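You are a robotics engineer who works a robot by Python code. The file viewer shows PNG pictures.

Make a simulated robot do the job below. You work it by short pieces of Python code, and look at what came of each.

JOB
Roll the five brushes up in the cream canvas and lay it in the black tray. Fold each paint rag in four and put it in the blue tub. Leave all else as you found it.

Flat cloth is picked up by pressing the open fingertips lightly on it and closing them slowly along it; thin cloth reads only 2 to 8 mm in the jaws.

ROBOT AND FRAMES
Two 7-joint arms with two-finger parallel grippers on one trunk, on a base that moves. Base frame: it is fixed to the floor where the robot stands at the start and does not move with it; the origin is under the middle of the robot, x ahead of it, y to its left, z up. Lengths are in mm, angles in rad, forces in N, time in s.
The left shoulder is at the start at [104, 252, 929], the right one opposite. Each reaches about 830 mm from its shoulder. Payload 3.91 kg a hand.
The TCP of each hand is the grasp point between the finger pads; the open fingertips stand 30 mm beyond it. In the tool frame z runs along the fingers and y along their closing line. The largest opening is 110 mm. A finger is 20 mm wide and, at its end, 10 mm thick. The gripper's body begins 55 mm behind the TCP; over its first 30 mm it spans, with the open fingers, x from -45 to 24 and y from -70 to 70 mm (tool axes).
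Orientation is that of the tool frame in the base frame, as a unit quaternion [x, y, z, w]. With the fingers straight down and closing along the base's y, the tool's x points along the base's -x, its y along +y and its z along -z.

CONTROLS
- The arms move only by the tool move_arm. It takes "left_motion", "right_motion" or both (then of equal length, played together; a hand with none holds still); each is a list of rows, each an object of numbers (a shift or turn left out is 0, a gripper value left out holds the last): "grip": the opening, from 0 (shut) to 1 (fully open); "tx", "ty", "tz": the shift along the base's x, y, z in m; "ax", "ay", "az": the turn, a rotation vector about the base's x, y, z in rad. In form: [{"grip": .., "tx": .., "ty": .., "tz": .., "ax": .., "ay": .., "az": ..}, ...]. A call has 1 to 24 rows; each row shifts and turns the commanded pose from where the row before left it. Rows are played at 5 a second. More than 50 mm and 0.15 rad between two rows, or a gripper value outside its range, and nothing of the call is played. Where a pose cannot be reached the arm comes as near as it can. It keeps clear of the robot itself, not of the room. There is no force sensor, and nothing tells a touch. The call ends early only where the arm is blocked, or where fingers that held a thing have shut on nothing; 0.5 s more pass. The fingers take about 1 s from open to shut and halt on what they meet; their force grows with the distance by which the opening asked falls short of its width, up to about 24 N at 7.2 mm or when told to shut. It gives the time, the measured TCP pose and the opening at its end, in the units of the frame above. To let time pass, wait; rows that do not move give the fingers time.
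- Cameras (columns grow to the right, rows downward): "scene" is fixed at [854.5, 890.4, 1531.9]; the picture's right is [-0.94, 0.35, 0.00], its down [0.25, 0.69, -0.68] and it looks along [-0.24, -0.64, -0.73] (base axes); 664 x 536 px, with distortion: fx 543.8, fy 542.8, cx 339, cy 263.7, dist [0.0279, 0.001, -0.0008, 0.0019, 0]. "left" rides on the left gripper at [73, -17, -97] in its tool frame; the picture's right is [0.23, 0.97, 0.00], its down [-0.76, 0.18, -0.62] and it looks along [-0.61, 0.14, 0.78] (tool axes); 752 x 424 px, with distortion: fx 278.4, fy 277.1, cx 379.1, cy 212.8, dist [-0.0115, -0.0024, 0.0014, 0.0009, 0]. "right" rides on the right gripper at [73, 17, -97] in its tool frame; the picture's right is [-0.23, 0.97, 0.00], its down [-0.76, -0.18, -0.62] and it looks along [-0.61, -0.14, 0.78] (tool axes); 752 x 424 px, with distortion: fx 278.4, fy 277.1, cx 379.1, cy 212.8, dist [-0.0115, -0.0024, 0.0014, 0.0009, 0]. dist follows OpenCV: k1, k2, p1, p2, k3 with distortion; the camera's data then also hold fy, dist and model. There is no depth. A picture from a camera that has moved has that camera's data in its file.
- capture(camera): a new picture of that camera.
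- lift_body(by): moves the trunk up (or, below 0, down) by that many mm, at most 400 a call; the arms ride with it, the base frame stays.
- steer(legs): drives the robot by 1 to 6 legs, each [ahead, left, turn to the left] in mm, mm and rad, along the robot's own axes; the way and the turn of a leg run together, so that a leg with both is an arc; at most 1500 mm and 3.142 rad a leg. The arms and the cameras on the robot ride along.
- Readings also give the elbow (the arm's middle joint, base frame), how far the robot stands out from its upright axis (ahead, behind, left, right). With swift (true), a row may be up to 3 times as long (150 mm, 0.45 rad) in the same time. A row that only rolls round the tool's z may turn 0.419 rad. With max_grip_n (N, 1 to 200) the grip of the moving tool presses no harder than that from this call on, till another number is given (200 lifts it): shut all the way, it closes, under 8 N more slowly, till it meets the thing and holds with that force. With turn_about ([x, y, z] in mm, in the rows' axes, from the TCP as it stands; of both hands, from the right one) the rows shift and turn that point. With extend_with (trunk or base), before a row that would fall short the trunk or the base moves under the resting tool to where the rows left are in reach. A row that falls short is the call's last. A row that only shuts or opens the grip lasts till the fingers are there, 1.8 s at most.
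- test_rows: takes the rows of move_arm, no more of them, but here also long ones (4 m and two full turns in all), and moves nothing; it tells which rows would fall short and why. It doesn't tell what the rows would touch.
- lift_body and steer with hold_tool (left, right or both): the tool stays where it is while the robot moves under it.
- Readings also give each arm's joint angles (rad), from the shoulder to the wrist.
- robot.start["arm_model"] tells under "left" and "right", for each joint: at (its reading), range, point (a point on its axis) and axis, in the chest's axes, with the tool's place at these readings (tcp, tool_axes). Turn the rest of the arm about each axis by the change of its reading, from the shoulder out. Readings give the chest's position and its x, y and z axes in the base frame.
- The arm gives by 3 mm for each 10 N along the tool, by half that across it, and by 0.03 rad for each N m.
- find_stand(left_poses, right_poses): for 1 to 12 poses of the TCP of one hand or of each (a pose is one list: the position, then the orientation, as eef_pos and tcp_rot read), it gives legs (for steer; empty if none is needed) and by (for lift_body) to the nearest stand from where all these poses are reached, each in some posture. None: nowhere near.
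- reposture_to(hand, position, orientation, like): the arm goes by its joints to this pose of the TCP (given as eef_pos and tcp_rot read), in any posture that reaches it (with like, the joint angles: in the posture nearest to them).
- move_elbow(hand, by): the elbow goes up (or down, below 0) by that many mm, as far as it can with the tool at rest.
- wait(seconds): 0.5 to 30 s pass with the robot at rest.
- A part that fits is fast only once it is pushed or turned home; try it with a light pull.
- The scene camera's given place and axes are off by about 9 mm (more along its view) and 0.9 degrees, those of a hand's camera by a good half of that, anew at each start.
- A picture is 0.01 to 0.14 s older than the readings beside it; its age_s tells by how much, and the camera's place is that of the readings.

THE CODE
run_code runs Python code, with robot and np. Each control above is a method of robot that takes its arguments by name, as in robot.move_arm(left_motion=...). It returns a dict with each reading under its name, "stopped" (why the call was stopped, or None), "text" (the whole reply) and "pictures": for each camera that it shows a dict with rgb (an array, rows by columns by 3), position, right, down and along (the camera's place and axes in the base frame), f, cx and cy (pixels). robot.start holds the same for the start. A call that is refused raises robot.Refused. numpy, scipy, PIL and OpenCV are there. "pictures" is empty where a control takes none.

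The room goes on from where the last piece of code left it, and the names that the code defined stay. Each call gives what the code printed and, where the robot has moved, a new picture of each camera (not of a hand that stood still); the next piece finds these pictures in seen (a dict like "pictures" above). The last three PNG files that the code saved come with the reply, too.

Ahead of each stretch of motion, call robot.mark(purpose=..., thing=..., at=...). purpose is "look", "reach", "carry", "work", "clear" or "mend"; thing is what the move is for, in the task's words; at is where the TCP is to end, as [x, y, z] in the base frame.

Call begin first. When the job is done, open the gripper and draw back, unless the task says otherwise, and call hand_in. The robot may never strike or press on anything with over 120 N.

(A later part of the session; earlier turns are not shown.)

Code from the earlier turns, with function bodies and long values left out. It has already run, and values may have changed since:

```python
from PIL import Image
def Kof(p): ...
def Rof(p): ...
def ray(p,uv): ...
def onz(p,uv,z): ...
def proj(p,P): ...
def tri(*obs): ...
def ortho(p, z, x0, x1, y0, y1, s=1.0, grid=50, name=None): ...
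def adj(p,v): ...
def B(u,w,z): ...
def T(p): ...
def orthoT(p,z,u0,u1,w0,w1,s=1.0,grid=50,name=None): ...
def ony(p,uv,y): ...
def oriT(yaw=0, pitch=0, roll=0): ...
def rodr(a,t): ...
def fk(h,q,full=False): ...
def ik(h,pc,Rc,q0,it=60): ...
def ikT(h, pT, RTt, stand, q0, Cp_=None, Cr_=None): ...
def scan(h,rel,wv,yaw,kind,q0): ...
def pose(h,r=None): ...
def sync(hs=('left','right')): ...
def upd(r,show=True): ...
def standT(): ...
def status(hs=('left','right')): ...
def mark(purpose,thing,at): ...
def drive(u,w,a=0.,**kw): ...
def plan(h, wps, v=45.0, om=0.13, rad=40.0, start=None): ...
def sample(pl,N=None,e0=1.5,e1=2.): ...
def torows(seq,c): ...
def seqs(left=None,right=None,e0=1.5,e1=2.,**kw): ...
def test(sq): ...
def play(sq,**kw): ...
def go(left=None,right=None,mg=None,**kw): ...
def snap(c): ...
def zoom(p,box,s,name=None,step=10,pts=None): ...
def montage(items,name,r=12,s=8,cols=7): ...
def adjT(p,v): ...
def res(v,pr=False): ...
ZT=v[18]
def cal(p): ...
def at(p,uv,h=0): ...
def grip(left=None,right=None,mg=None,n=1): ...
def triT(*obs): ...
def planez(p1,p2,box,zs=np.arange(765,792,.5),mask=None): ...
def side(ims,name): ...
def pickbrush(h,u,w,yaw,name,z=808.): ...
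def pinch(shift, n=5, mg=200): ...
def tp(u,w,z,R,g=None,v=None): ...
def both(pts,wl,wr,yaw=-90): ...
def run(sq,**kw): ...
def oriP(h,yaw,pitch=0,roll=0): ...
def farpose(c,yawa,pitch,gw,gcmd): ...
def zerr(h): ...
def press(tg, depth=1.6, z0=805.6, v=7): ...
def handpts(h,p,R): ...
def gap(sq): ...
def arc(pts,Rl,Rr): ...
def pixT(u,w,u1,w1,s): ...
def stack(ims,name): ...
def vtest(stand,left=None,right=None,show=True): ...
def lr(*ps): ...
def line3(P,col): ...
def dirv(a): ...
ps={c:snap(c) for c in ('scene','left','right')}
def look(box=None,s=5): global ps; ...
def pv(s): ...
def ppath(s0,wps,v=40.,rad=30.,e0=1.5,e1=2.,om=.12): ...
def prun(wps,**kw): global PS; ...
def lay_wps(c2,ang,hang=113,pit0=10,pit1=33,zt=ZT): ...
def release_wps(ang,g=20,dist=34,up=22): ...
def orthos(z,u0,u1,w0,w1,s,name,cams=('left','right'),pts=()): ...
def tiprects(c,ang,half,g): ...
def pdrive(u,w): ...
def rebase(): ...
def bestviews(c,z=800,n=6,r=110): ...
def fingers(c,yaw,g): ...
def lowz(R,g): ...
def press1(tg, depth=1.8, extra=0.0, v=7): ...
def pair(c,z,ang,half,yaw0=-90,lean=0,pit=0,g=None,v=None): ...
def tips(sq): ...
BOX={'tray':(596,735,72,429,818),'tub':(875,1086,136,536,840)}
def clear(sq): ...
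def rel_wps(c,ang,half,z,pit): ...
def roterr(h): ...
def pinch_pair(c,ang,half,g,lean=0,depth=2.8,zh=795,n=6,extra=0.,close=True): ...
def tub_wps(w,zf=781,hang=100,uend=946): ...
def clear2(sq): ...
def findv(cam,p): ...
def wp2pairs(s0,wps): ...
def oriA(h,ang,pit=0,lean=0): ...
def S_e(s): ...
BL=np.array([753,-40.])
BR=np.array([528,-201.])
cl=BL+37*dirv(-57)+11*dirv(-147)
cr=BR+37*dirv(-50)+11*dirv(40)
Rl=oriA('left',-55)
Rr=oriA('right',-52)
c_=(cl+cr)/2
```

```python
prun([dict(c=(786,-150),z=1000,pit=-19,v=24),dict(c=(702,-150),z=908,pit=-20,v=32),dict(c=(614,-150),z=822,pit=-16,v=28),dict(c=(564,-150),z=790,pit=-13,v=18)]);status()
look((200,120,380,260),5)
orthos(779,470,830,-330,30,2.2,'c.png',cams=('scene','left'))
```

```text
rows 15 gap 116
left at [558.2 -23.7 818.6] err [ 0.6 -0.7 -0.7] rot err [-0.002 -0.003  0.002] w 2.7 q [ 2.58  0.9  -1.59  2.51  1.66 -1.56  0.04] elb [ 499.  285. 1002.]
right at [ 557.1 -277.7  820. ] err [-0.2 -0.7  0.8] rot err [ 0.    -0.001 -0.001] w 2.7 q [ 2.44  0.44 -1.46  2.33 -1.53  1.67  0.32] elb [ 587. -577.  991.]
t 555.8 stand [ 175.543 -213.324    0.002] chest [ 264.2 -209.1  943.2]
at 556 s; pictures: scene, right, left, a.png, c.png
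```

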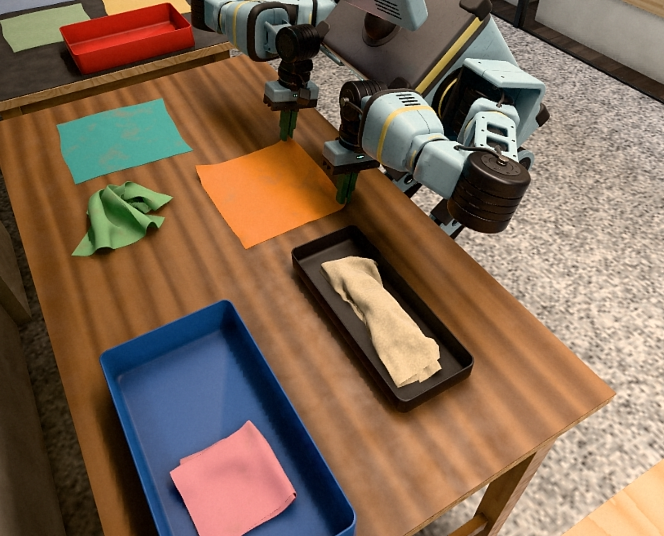

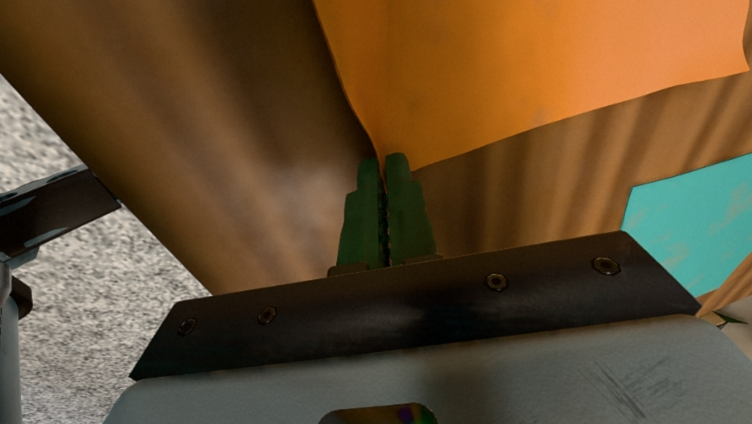

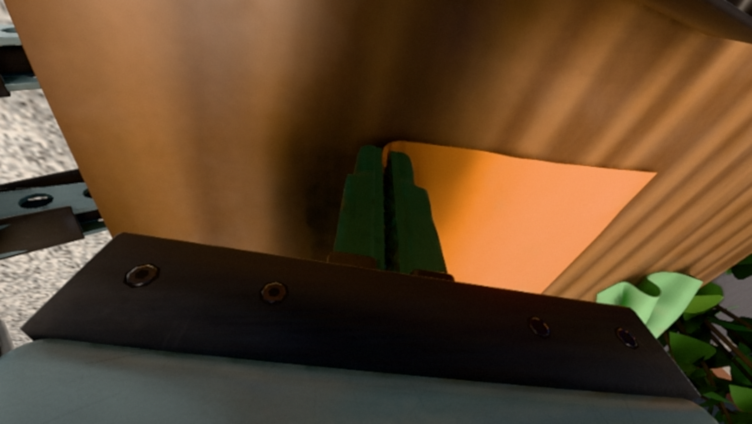

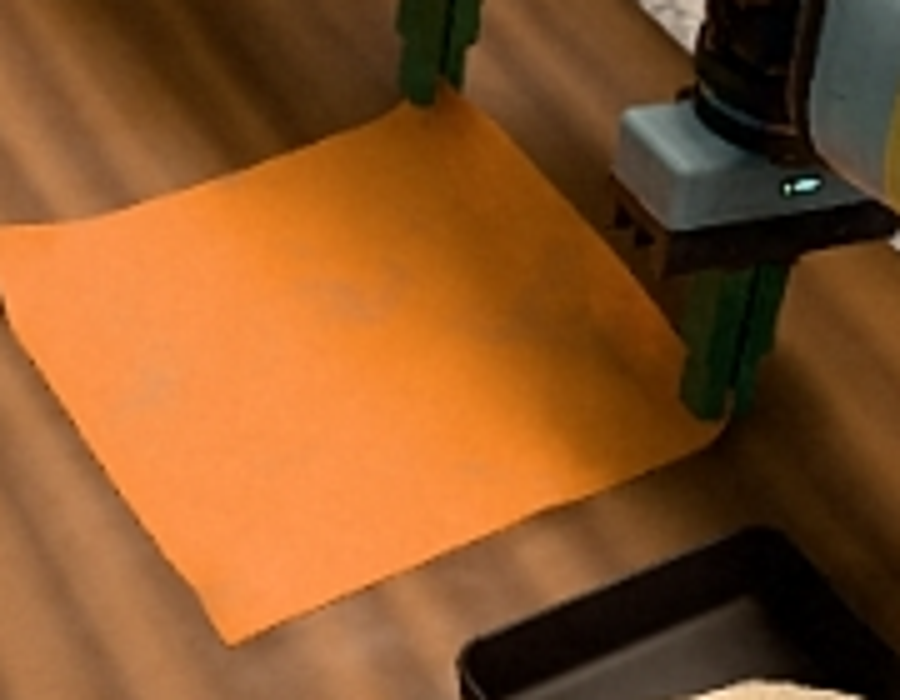

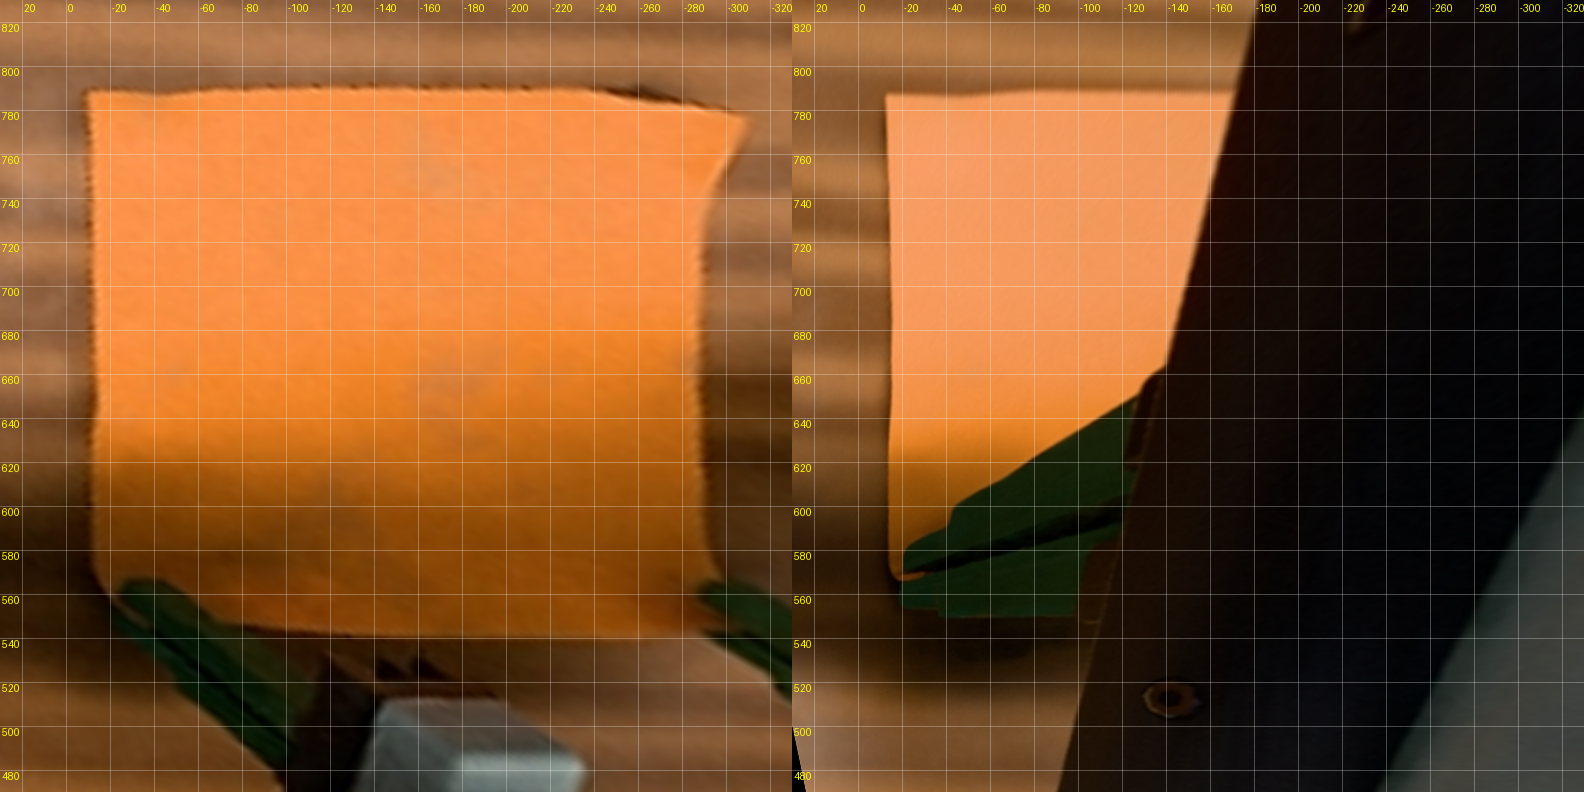

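```python
mark('mend','orange paint rag',(648,-151,855))
prun([dict(g=34,c=(556,-150),z=793,v=3),dict(c=(558,-150),half=152,z=806,pit=-8,g=38,v=14),dict(c=(590,-150),half=150,z=838,pit=-3,g=46,v=26),dict(c=(648,-151),half=134,z=822,pit=0,g=52,v=26)],rad=14);status()
look((200,120,380,260),5)
orthos(779,470,830,-330,30,2.2,'c.png',cams=('left','right'),pts=tiprects((648,-151),0,128,52))
```

```text
rows 11 gap 116
left hand would fall short: row 3 (row 3: joint 4 at its end (1 is at the shoulder); short by 4.0 mm and 0.0 rad; another posture of the arm reaches the last pose; with extend_with the robot looks for a place from which the rows are in reach)
Traceback (most recent call last):
  File "code199", line 2, in <module>
    prun([dict(g=34,c=(556,-150),z=793,v=3),dict(c=(558,-150),half=152,z=806,pit=-8,g=38,v=14),dict(c=(590,-150),half=150,z=838,pit=-3,g=46,v=26),dict(c=(648,-151),half=134,z=822,pit=0,g=52,v=26)],rad=14);status()
    ~~~~^^^^^^^^^^^^^^^^^^^^^^^^^^^^^^^^^^^^^^^^^^^^^^^^^^^^^^^^^^^^^^^^^^^^^^^^^^^^^^^^^^^^^^^^^^^^^^^^^^^^^^^^^^^^^^^^^^^^^^^^^^^^^^^^^^^^^^^^^^^^^^^^^^^^^^^^^^^^^^^^^^^^^^^^^^^^^^^^^^^^^^^^^^^^^^^^^^^^
  File "code99", line 28, in prun
    sq,cur=ppath(PS,wps,**kw);print('rows',len(sq['left']),'gap',gap(sq));run(sq);PS=cur
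                                                                          ~~~^^^^
  File "code46", line 5, in run
    if t.strip()!='every row is in reach': print(t);raise RuntimeError('not in reach')
                                                    ^^^^^^^^^^^^^^^^^^^^^^^^^^^^^^^^^^
RuntimeError: not in reach
at 556 s; pictures: scene
```

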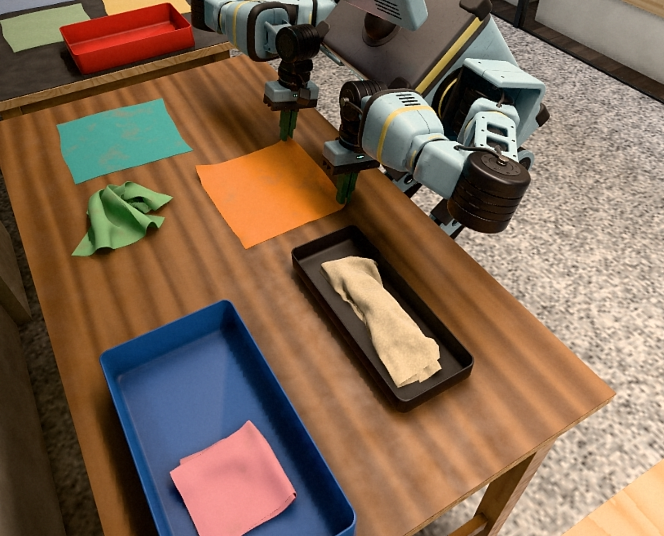

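```python
prun([dict(g=34,c=(563,-150),z=793,pit=-10,v=3),dict(c=(564,-150),half=152,z=806,pit=-3,g=38,v=14),dict(c=(594,-150),half=150,z=838,pit=0,g=46,v=26),dict(c=(648,-151),half=134,z=822,pit=0,g=52,v=26)],rad=14);status()
look((200,120,380,260),5)
orthos(779,470,830,-330,30,2.2,'c.png',cams=('left','right'),pts=tiprects((648,-151),0,128,52))
```

```text
rows 11 gap 116
left at [648.7 -17.7 851.6] err [ 0.5 -0.7 -0.4] rot err [ 0.001  0.002 -0.003] w 52.8 q [ 2.55  0.8  -1.57  2.02  1.85 -1.67 -0.34] elb [ 523.  260. 1004.]
right at [ 647.8 -285.7  852.1] err [-0.2 -0.7  0.1] rot err [-0.004  0.006 -0.   ] w 52.5 q [ 2.4   0.46 -1.4   1.89 -1.37  1.76 -0.11] elb [ 587. -581.  981.]
t 558.8 stand [ 175.543 -213.324    0.002] chest [ 263.7 -209.2  944.3]
at 559 s; pictures: scene, right, left, a.png, c.png
```

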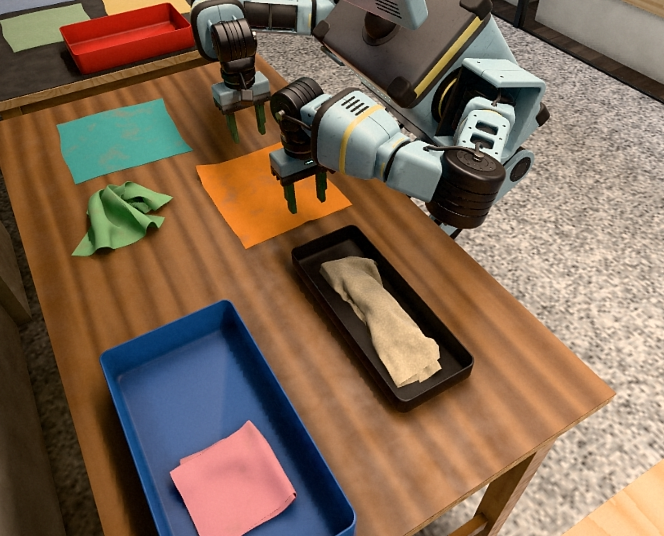

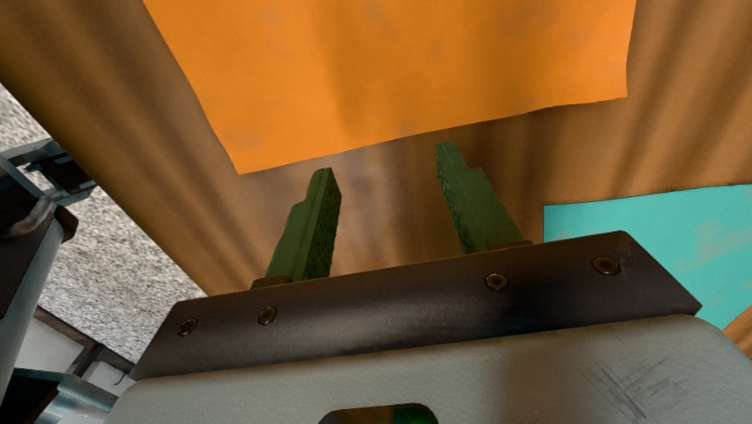

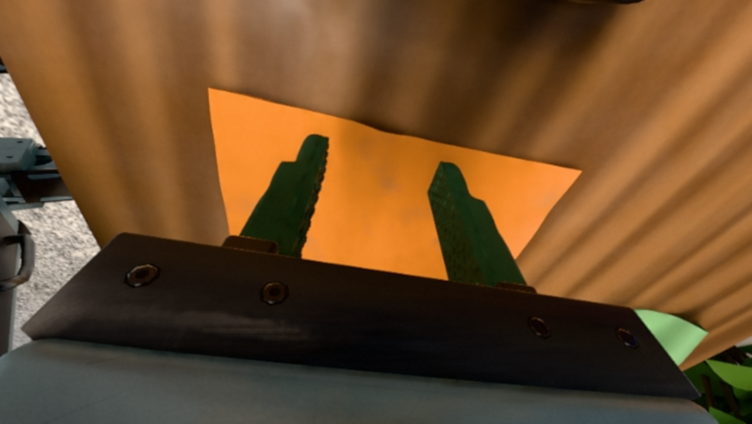

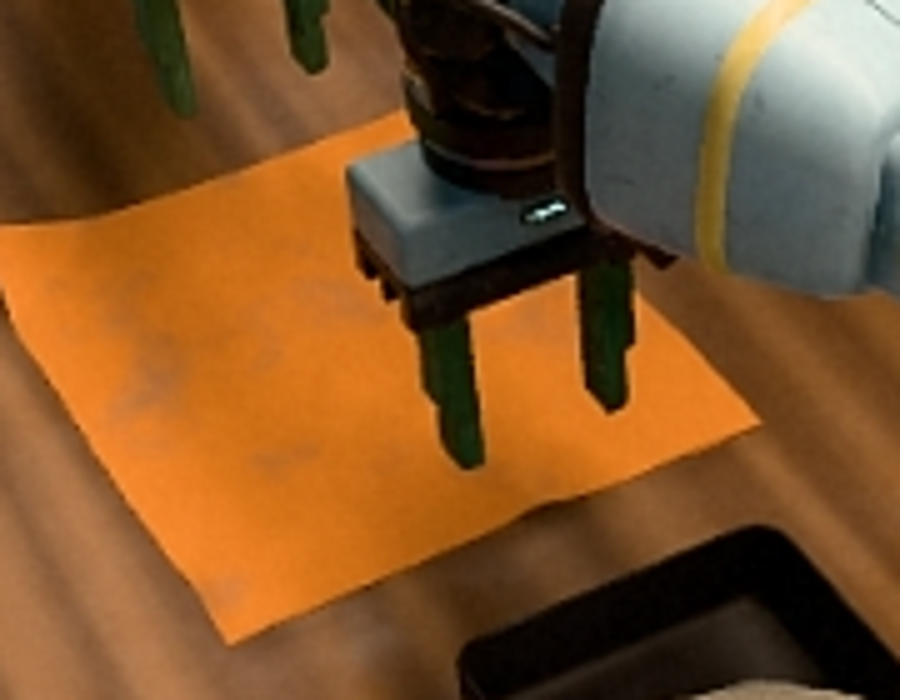

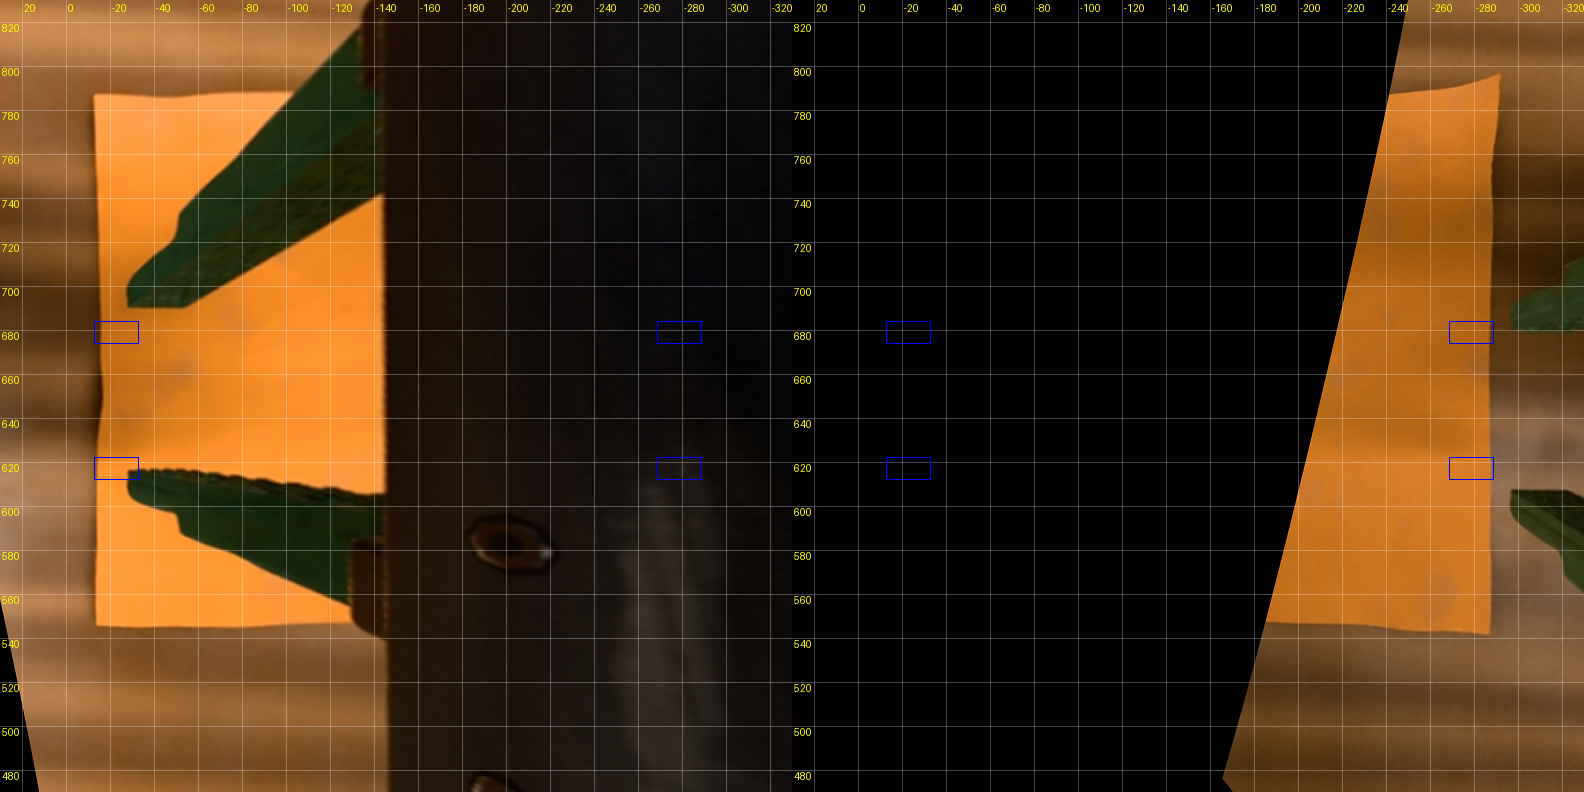

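```python
side([zoom(ps['left'],(180,65,300,165),6.5,step=0),zoom(ps['right'],(190,100,310,200),6.5,step=0)],'b.png')
zoom(ps['scene'],(310,175,365,225),16,'a.png',step=0)
print(triT((ps['left'],(208,88)),(ps['scene'],(352,204.3))))
```

```text
(array([543.9, -15.3, 775.4]), [0.4, 0.4])
at 559 s; pictures: b.png, a.png
```

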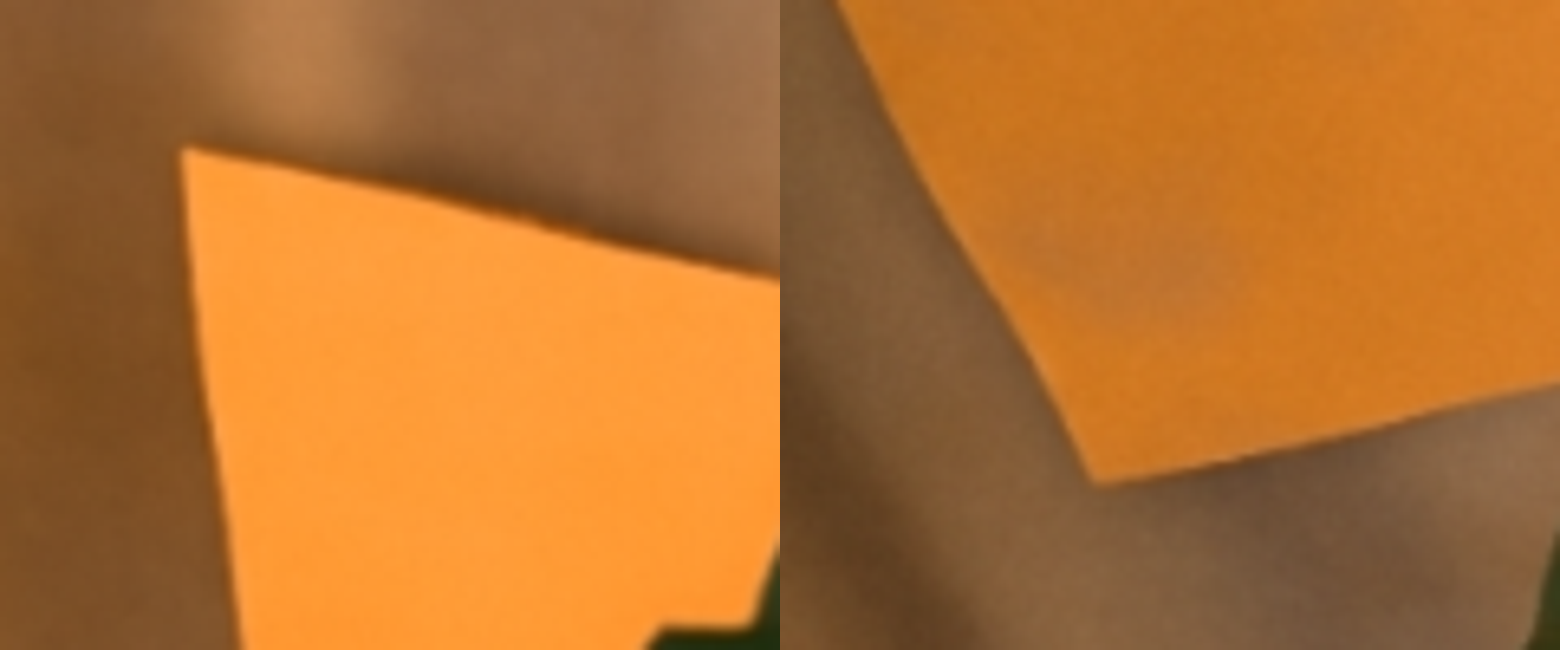

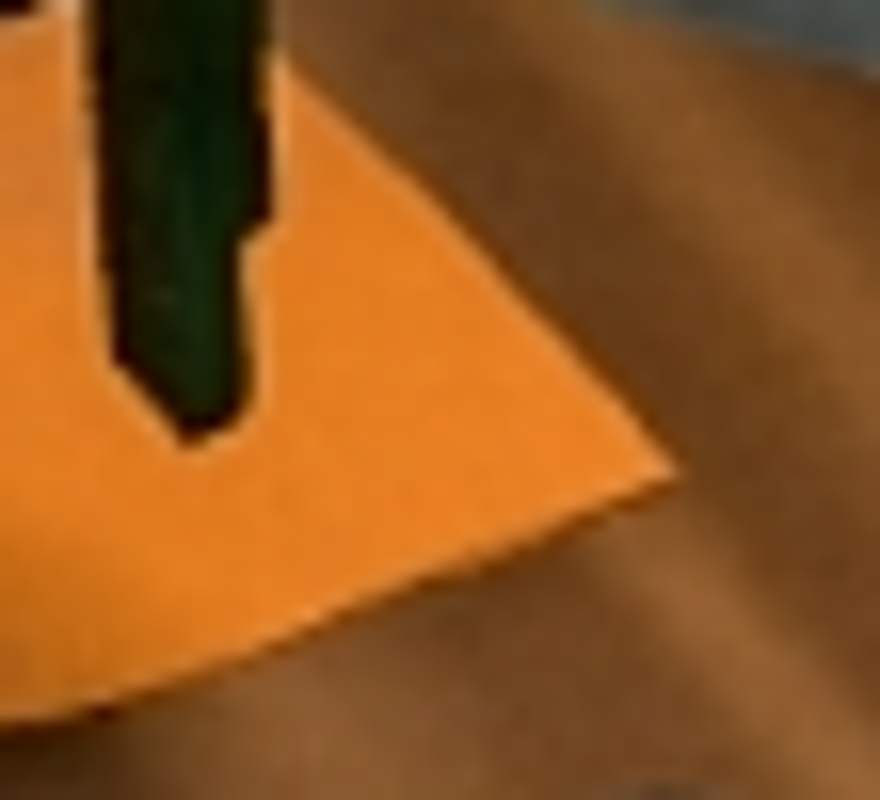

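```python
cF=np.array([648.,-151])
mark('mend','orange paint rag',(648,-151,808))
pinch_pair(cF,0,127,52,depth=2.7,extra=-.3)
PS=dict(u=cF[0],w=cF[1],z=777,ang=0,half=127,ll=0,lr=0,pit=0,g=0)
look((200,120,380,260),5);side([zoom(ps[c],(130,30,630,280),1.6,step=0) for c in ('left','right')],'b.png')
```

```text
give {'left': 3.2, 'right': 2.7} z {'left': 808.5, 'right': 808.0} tilt {'left': -0.0041, 'right': -0.0031}
left at [648.8 -25.2 808.5] err [ 0.5 -1.2  2.7] rot err [-0.005 -0.001  0.001] w 7.6 q [ 2.49  0.79 -1.63  2.05  1.77 -1.59 -0.31] elb [528. 259. 986.]
right at [ 647.3 -278.8  808.1] err [-0.8 -0.8  3.3] rot err [-0.001 -0.007 -0.006] w 2.7 q [ 2.35  0.45 -1.46  1.92 -1.45  1.68 -0.08] elb [ 590. -580.  961.]
t 569.2 stand [ 175.543 -213.324    0.002] chest [ 263.8 -209.2  942. ]
at 569 s; pictures: scene, right, left, a.png, b.png
```

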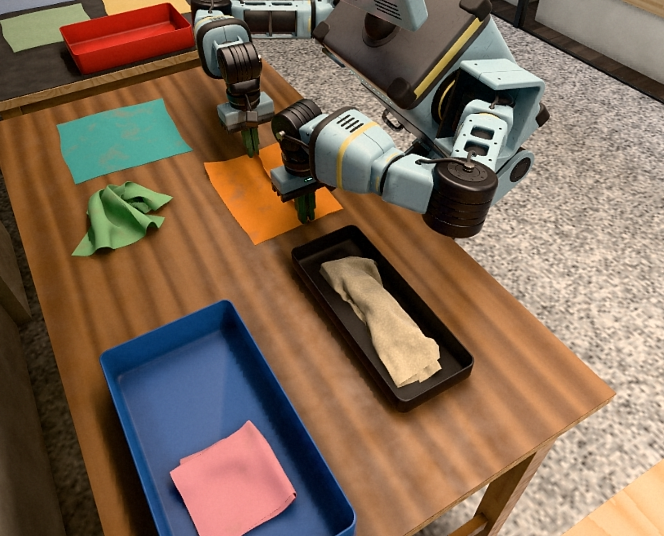

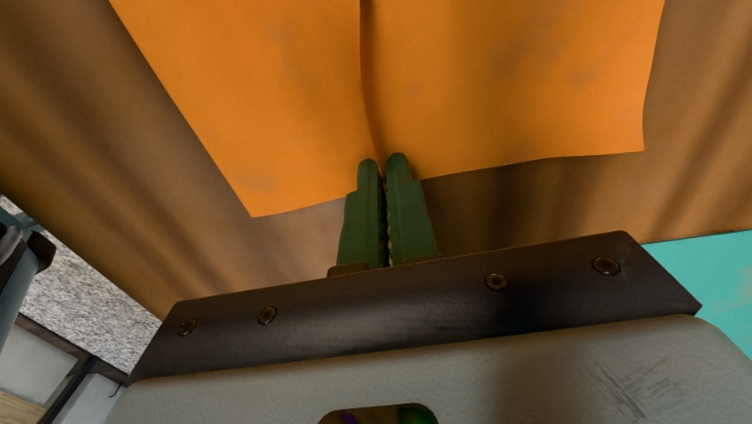

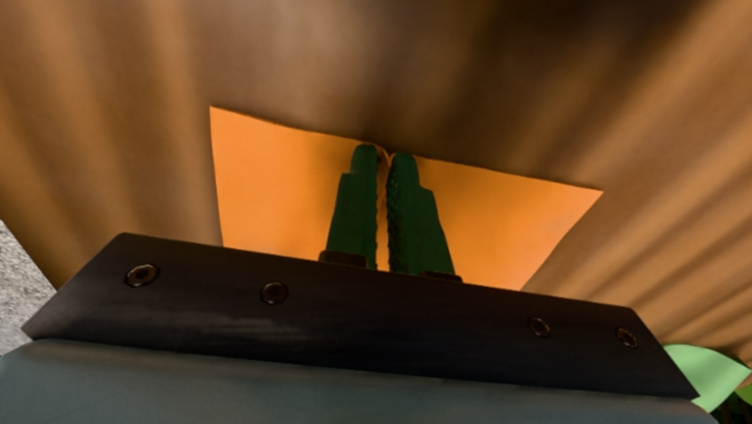

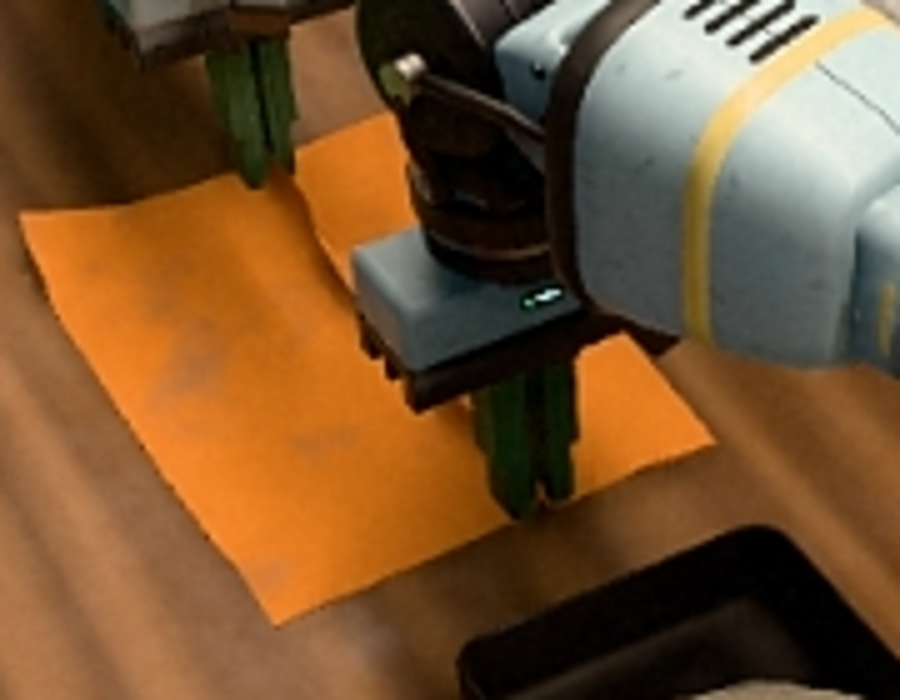

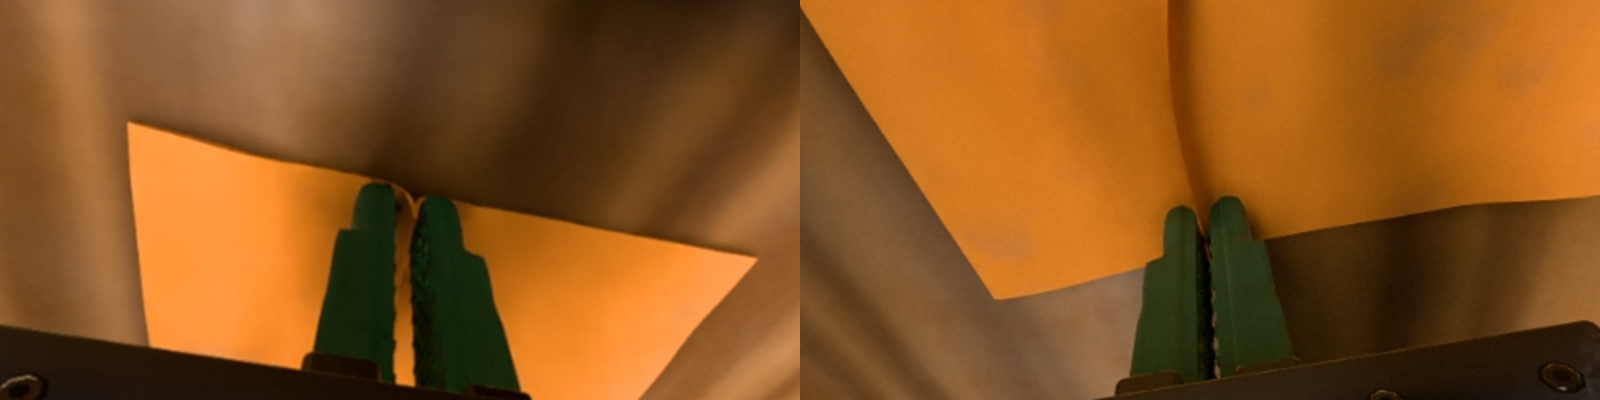

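```python
mark('work','orange paint rag',(600,-200,952))
prun([dict(z=815,v=18),dict(c=(640,-158),z=900,ang=8,pit=3,v=30),dict(c=(600,-200),z=922,ang=42,half=128,pit=6,v=30)]);status()
look((200,80,400,260),5);stack([Image.fromarray(ps[c]['rgb']).resize((1128,636),Image.BICUBIC) for c in ('left','right')],'b.png')
```

```text
rows 12 gap 116
left at [ 517.2 -103.8  951.8] err [ 0.3 -1.2 -0. ] rot err [ 0.002 -0.004  0.   ] w 2.4 q [ 2.73  0.61 -1.33  2.16  2.26 -1.67  0.83] elb [ 534.  210. 1068.]
right at [ 687.5 -293.7  951.9] err [-0.5 -0.7  0.1] rot err [ 0.003 -0.004 -0.002] w 2.7 q [ 2.64  0.36 -1.46  1.52 -1.17  1.92 -1.05] elb [ 578. -549. 1053.]
t 572.2 stand [ 175.543 -213.324    0.002] chest [ 263.9 -209.3  943.9]
at 573 s; pictures: scene, right, left, a.png, b.png
```

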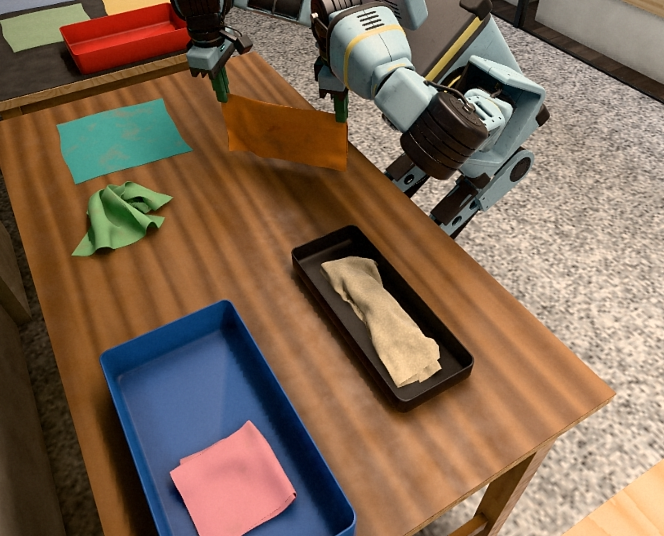

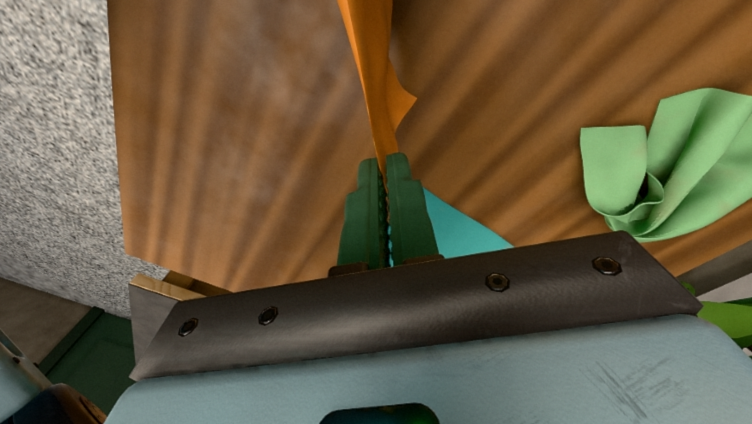

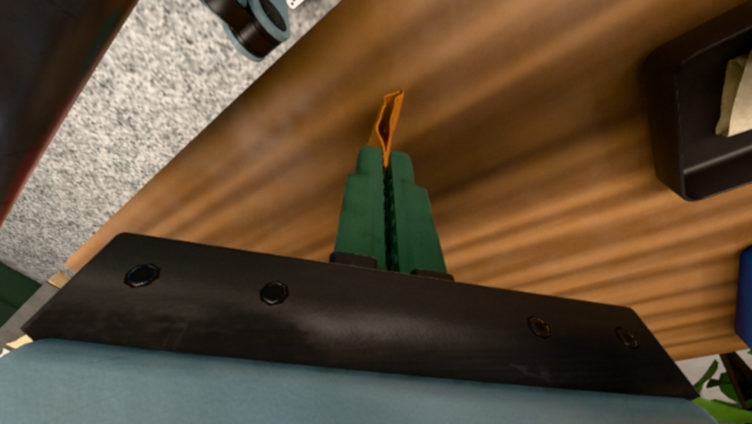

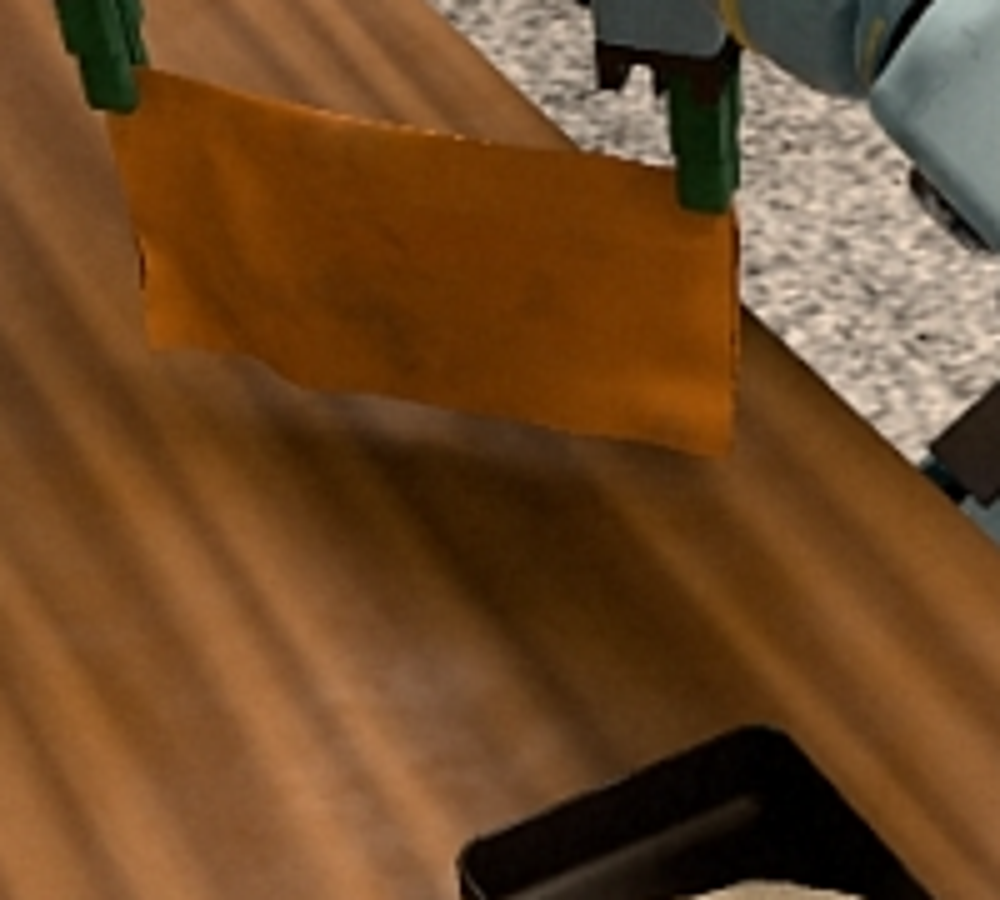

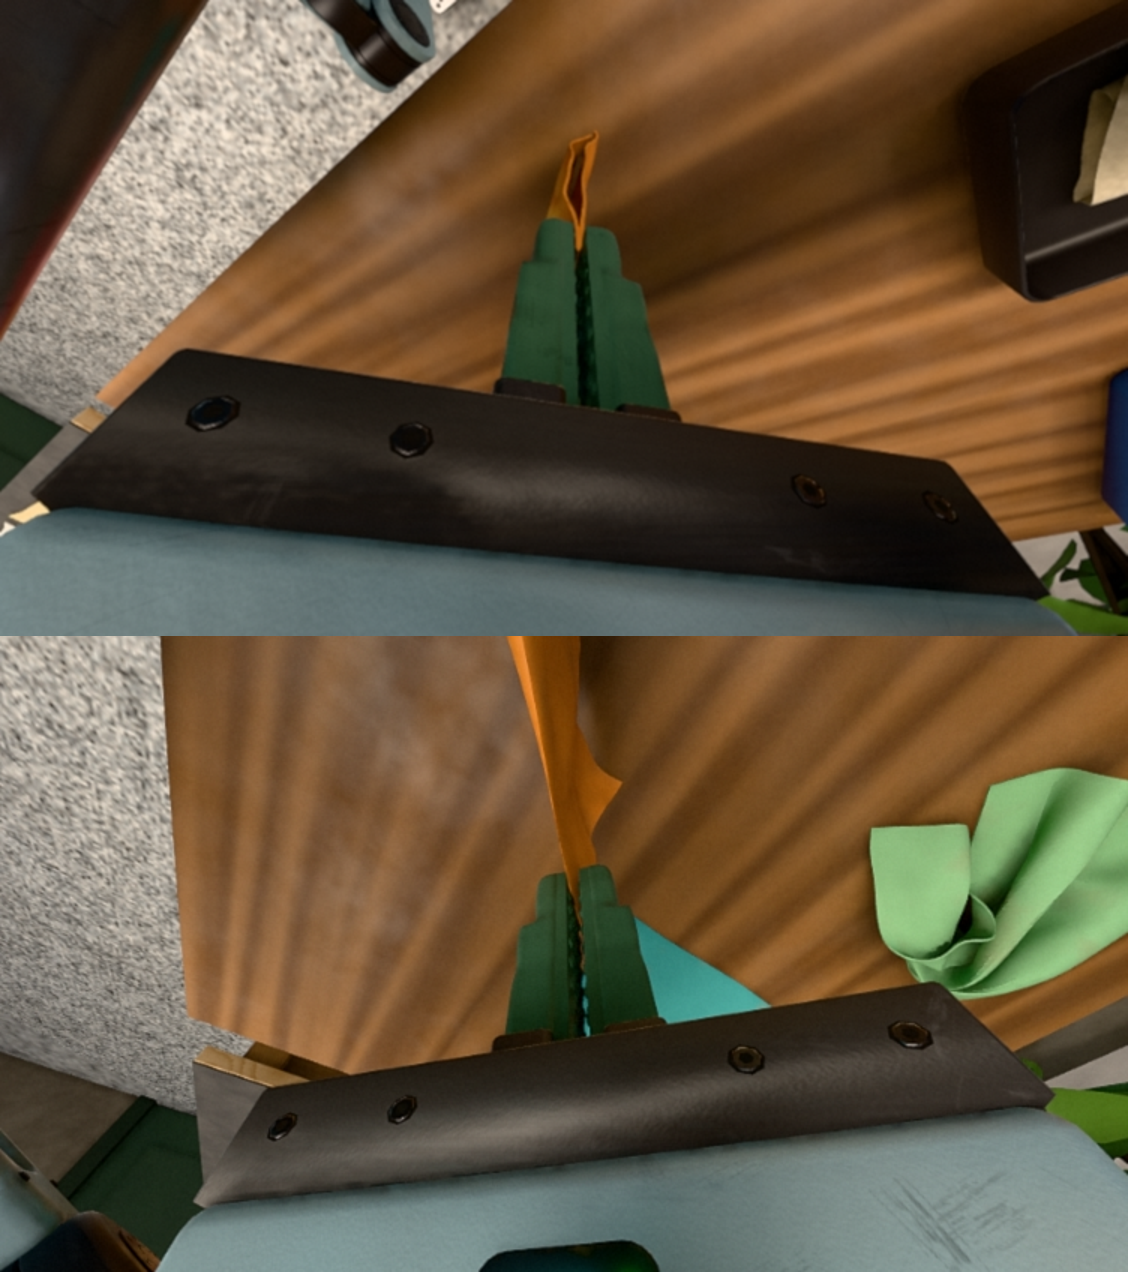

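```python
zoom(ps['left'],(350,75,430,175),10,'b.png',step=0)
print(triT((ps['left'],(402,89)),(ps['scene'],(345,170.5))),triT((ps['right'],(415,97)),(ps['scene'],(229.5,149))))
```

```text
(array([510.6, -96.6, 796.5]), [0.3, 0.3]) (array([ 698. , -283. ,  809.6]), [0.9, 0.9])
at 573 s; pictures: b.png
```

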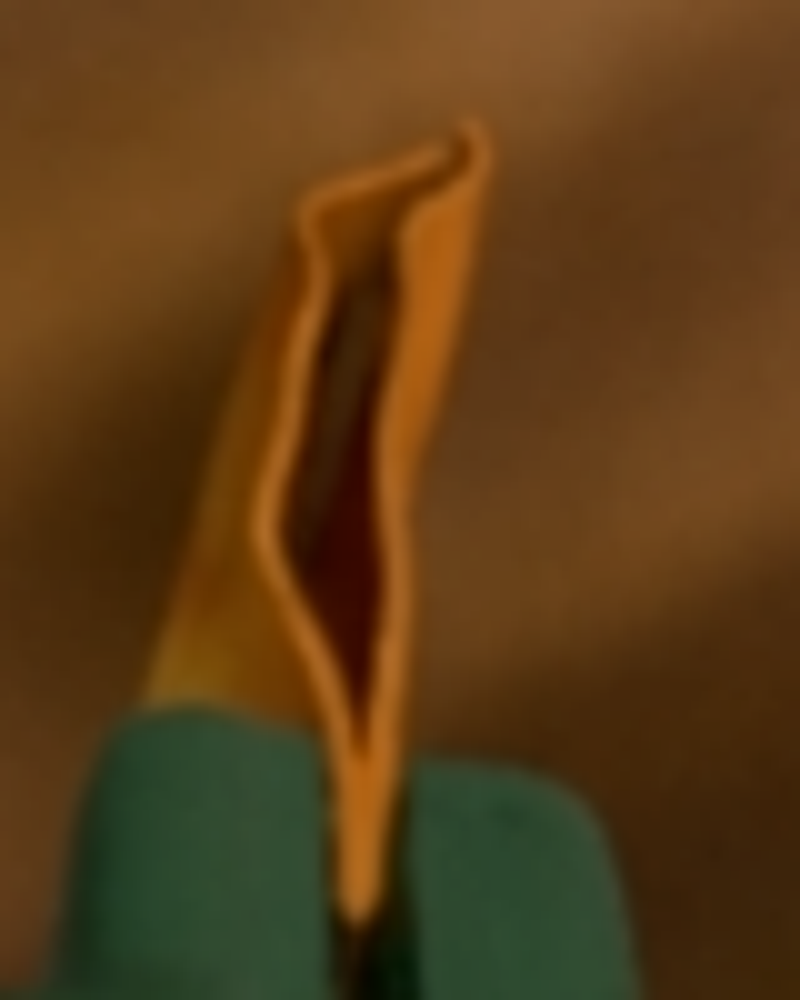

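```python
ang=42;d=dirv(ang);c0=np.array([600,-200.]);c2=c0+84*d
wp=[dict(c=c2-72*d,z=ZT+126,pit=9,v=16),dict(c=c2-48*d,z=ZT+110,pit=13,v=16),dict(c=c2+22*d,z=ZT+46,pit=25,v=22),dict(c=c2+68*d,z=ZT+13,pit=33,v=16)]
ce=c2+68*d
pp=wp2pairs(PS,[{}]+wp+rel_wps(ce,ang,128,790.4,33))
cs=ce-55*d
sec=[pair(cs,860,-3,90,lean=(6,12)),pair(cs,830,-48,56,lean=(10,20)),pair(cs,778,-48,54,lean=(10,20)),pair(cs,962,-20,54,lean=(10,20),pit=-10)]
print(cs)
for st in [(185,-60),(200,-60),(185,-90)]:
    vtest(st,**lr(*(pp+sec)))
```

```text
[ 672.085 -135.094]
(185, -60) gaps [118, 118, 118, 118, 118, 118, 156, 146, 89, 51, 47, 47] -> every row is in reach
(200, -60) gaps [118, 118, 118, 118, 118, 118, 156, 146, 89, 51, 47, 47] -> every row is in reach
(185, -90) gaps [118, 118, 118, 118, 118, 118, 156, 146, 89, 51, 47, 47] -> right hand would fall short: row 5, 6 (row 5: the arm would meet the robot's body; short by 6.0 mm and 0.017 rad; another posture of the arm reaches the last pose; with extend_with the robot looks for a place from which the rows are in reach)
at 574 s; pictures: scene
```

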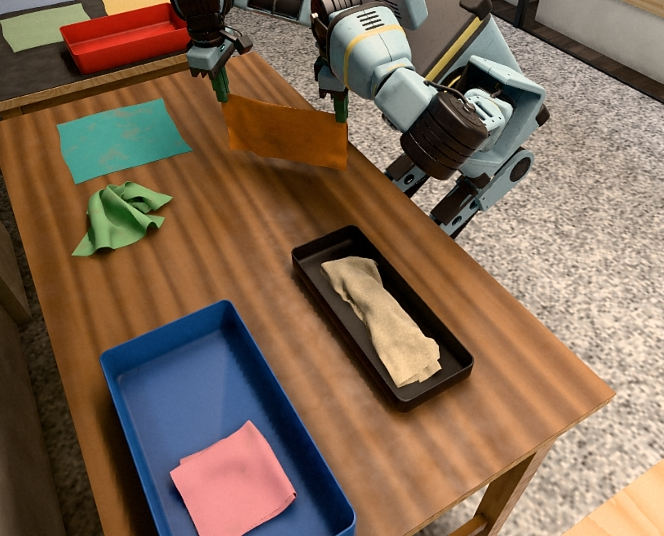

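```python
sq,cur=ppath(PS,wp+rel_wps(ce,ang,128,790.4,33));print(clear(sq),BOX)
```

```text
{'table': 46, 'tray': 6, 'tub': 146} {'tray': (596, 735, 72, 429, 818), 'tub': (875, 1086, 136, 536, 840)}
at 574 s; pictures: none, as the robot has not moved
```

```python
c0=np.array([596,-236.]);c2=c0+84*d;ce=c2+68*d
wp=[dict(c=c0+2*d,z=918,pit=7,v=22),dict(c=c2-72*d,z=ZT+126,pit=9,v=16),dict(c=c2-48*d,z=ZT+110,pit=13,v=16),dict(c=c2+22*d,z=ZT+46,pit=25,v=22),dict(c=ce,z=ZT+13,pit=33,v=16)]
mark('work','orange paint rag',(600,-200,952))
r=drive(186,-92,hold_tool='both');print(r['stopped']);status()
sq,cur=ppath(PS,wp+rel_wps(ce,ang,128,790.4,33));print(clear(sq),test(sq))
mark('work','orange paint rag',(*ce,815))
prun(wp,rad=16);status()
look((170,110,370,260),5);stack([Image.fromarray(ps[c]['rgb']).resize((1128,636),Image.BICUBIC) for c in ('left','right')],'b.png')
```

```text
None
left at [ 517.8 -105.3  951.2] err [0. 0. 0.] rot err [0. 0. 0.] w 2.4 q [ 2.77  0.24 -1.37  1.95  2.22 -1.57  0.96] elb [ 578.  211. 1096.]
right at [ 687.9 -296.1  952.1] err [0. 0. 0.] rot err [0. 0. 0.] w 2.7 q [ 2.64  0.67 -1.44  1.7  -1.17  1.98 -1.18] elb [ 546. -527. 1035.]
t 576.9 stand [190.198 -87.145  -0.004] chest [275.4 -89.6 941.7]
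{'table': 46, 'tray': 23, 'tub': 171} every row is in reach
rows 15 gap 118
left at [635.2 -27.6 815.6] err [-0.5  0.5  0.2] rot err [ 0.001 -0.004 -0.002] w 2.4 q [ 2.17  0.57 -1.32  1.82  2.07 -1.54  0.45] elb [587. 317. 909.]
right at [ 807.2 -217.7  815.9] err [0.4 0.7 0.3] rot err [-0.001 -0.    -0.001] w 2.7 q [ 2.52 -0.07 -2.16  0.64 -1.02  2.02 -1.74] elb [ 615. -297.  996.]
t 580.9 stand [190.217 -87.047  -0.004] chest [275.4 -89.3 941.9]
at 581 s; pictures: scene, right, left, a.png, b.png
```

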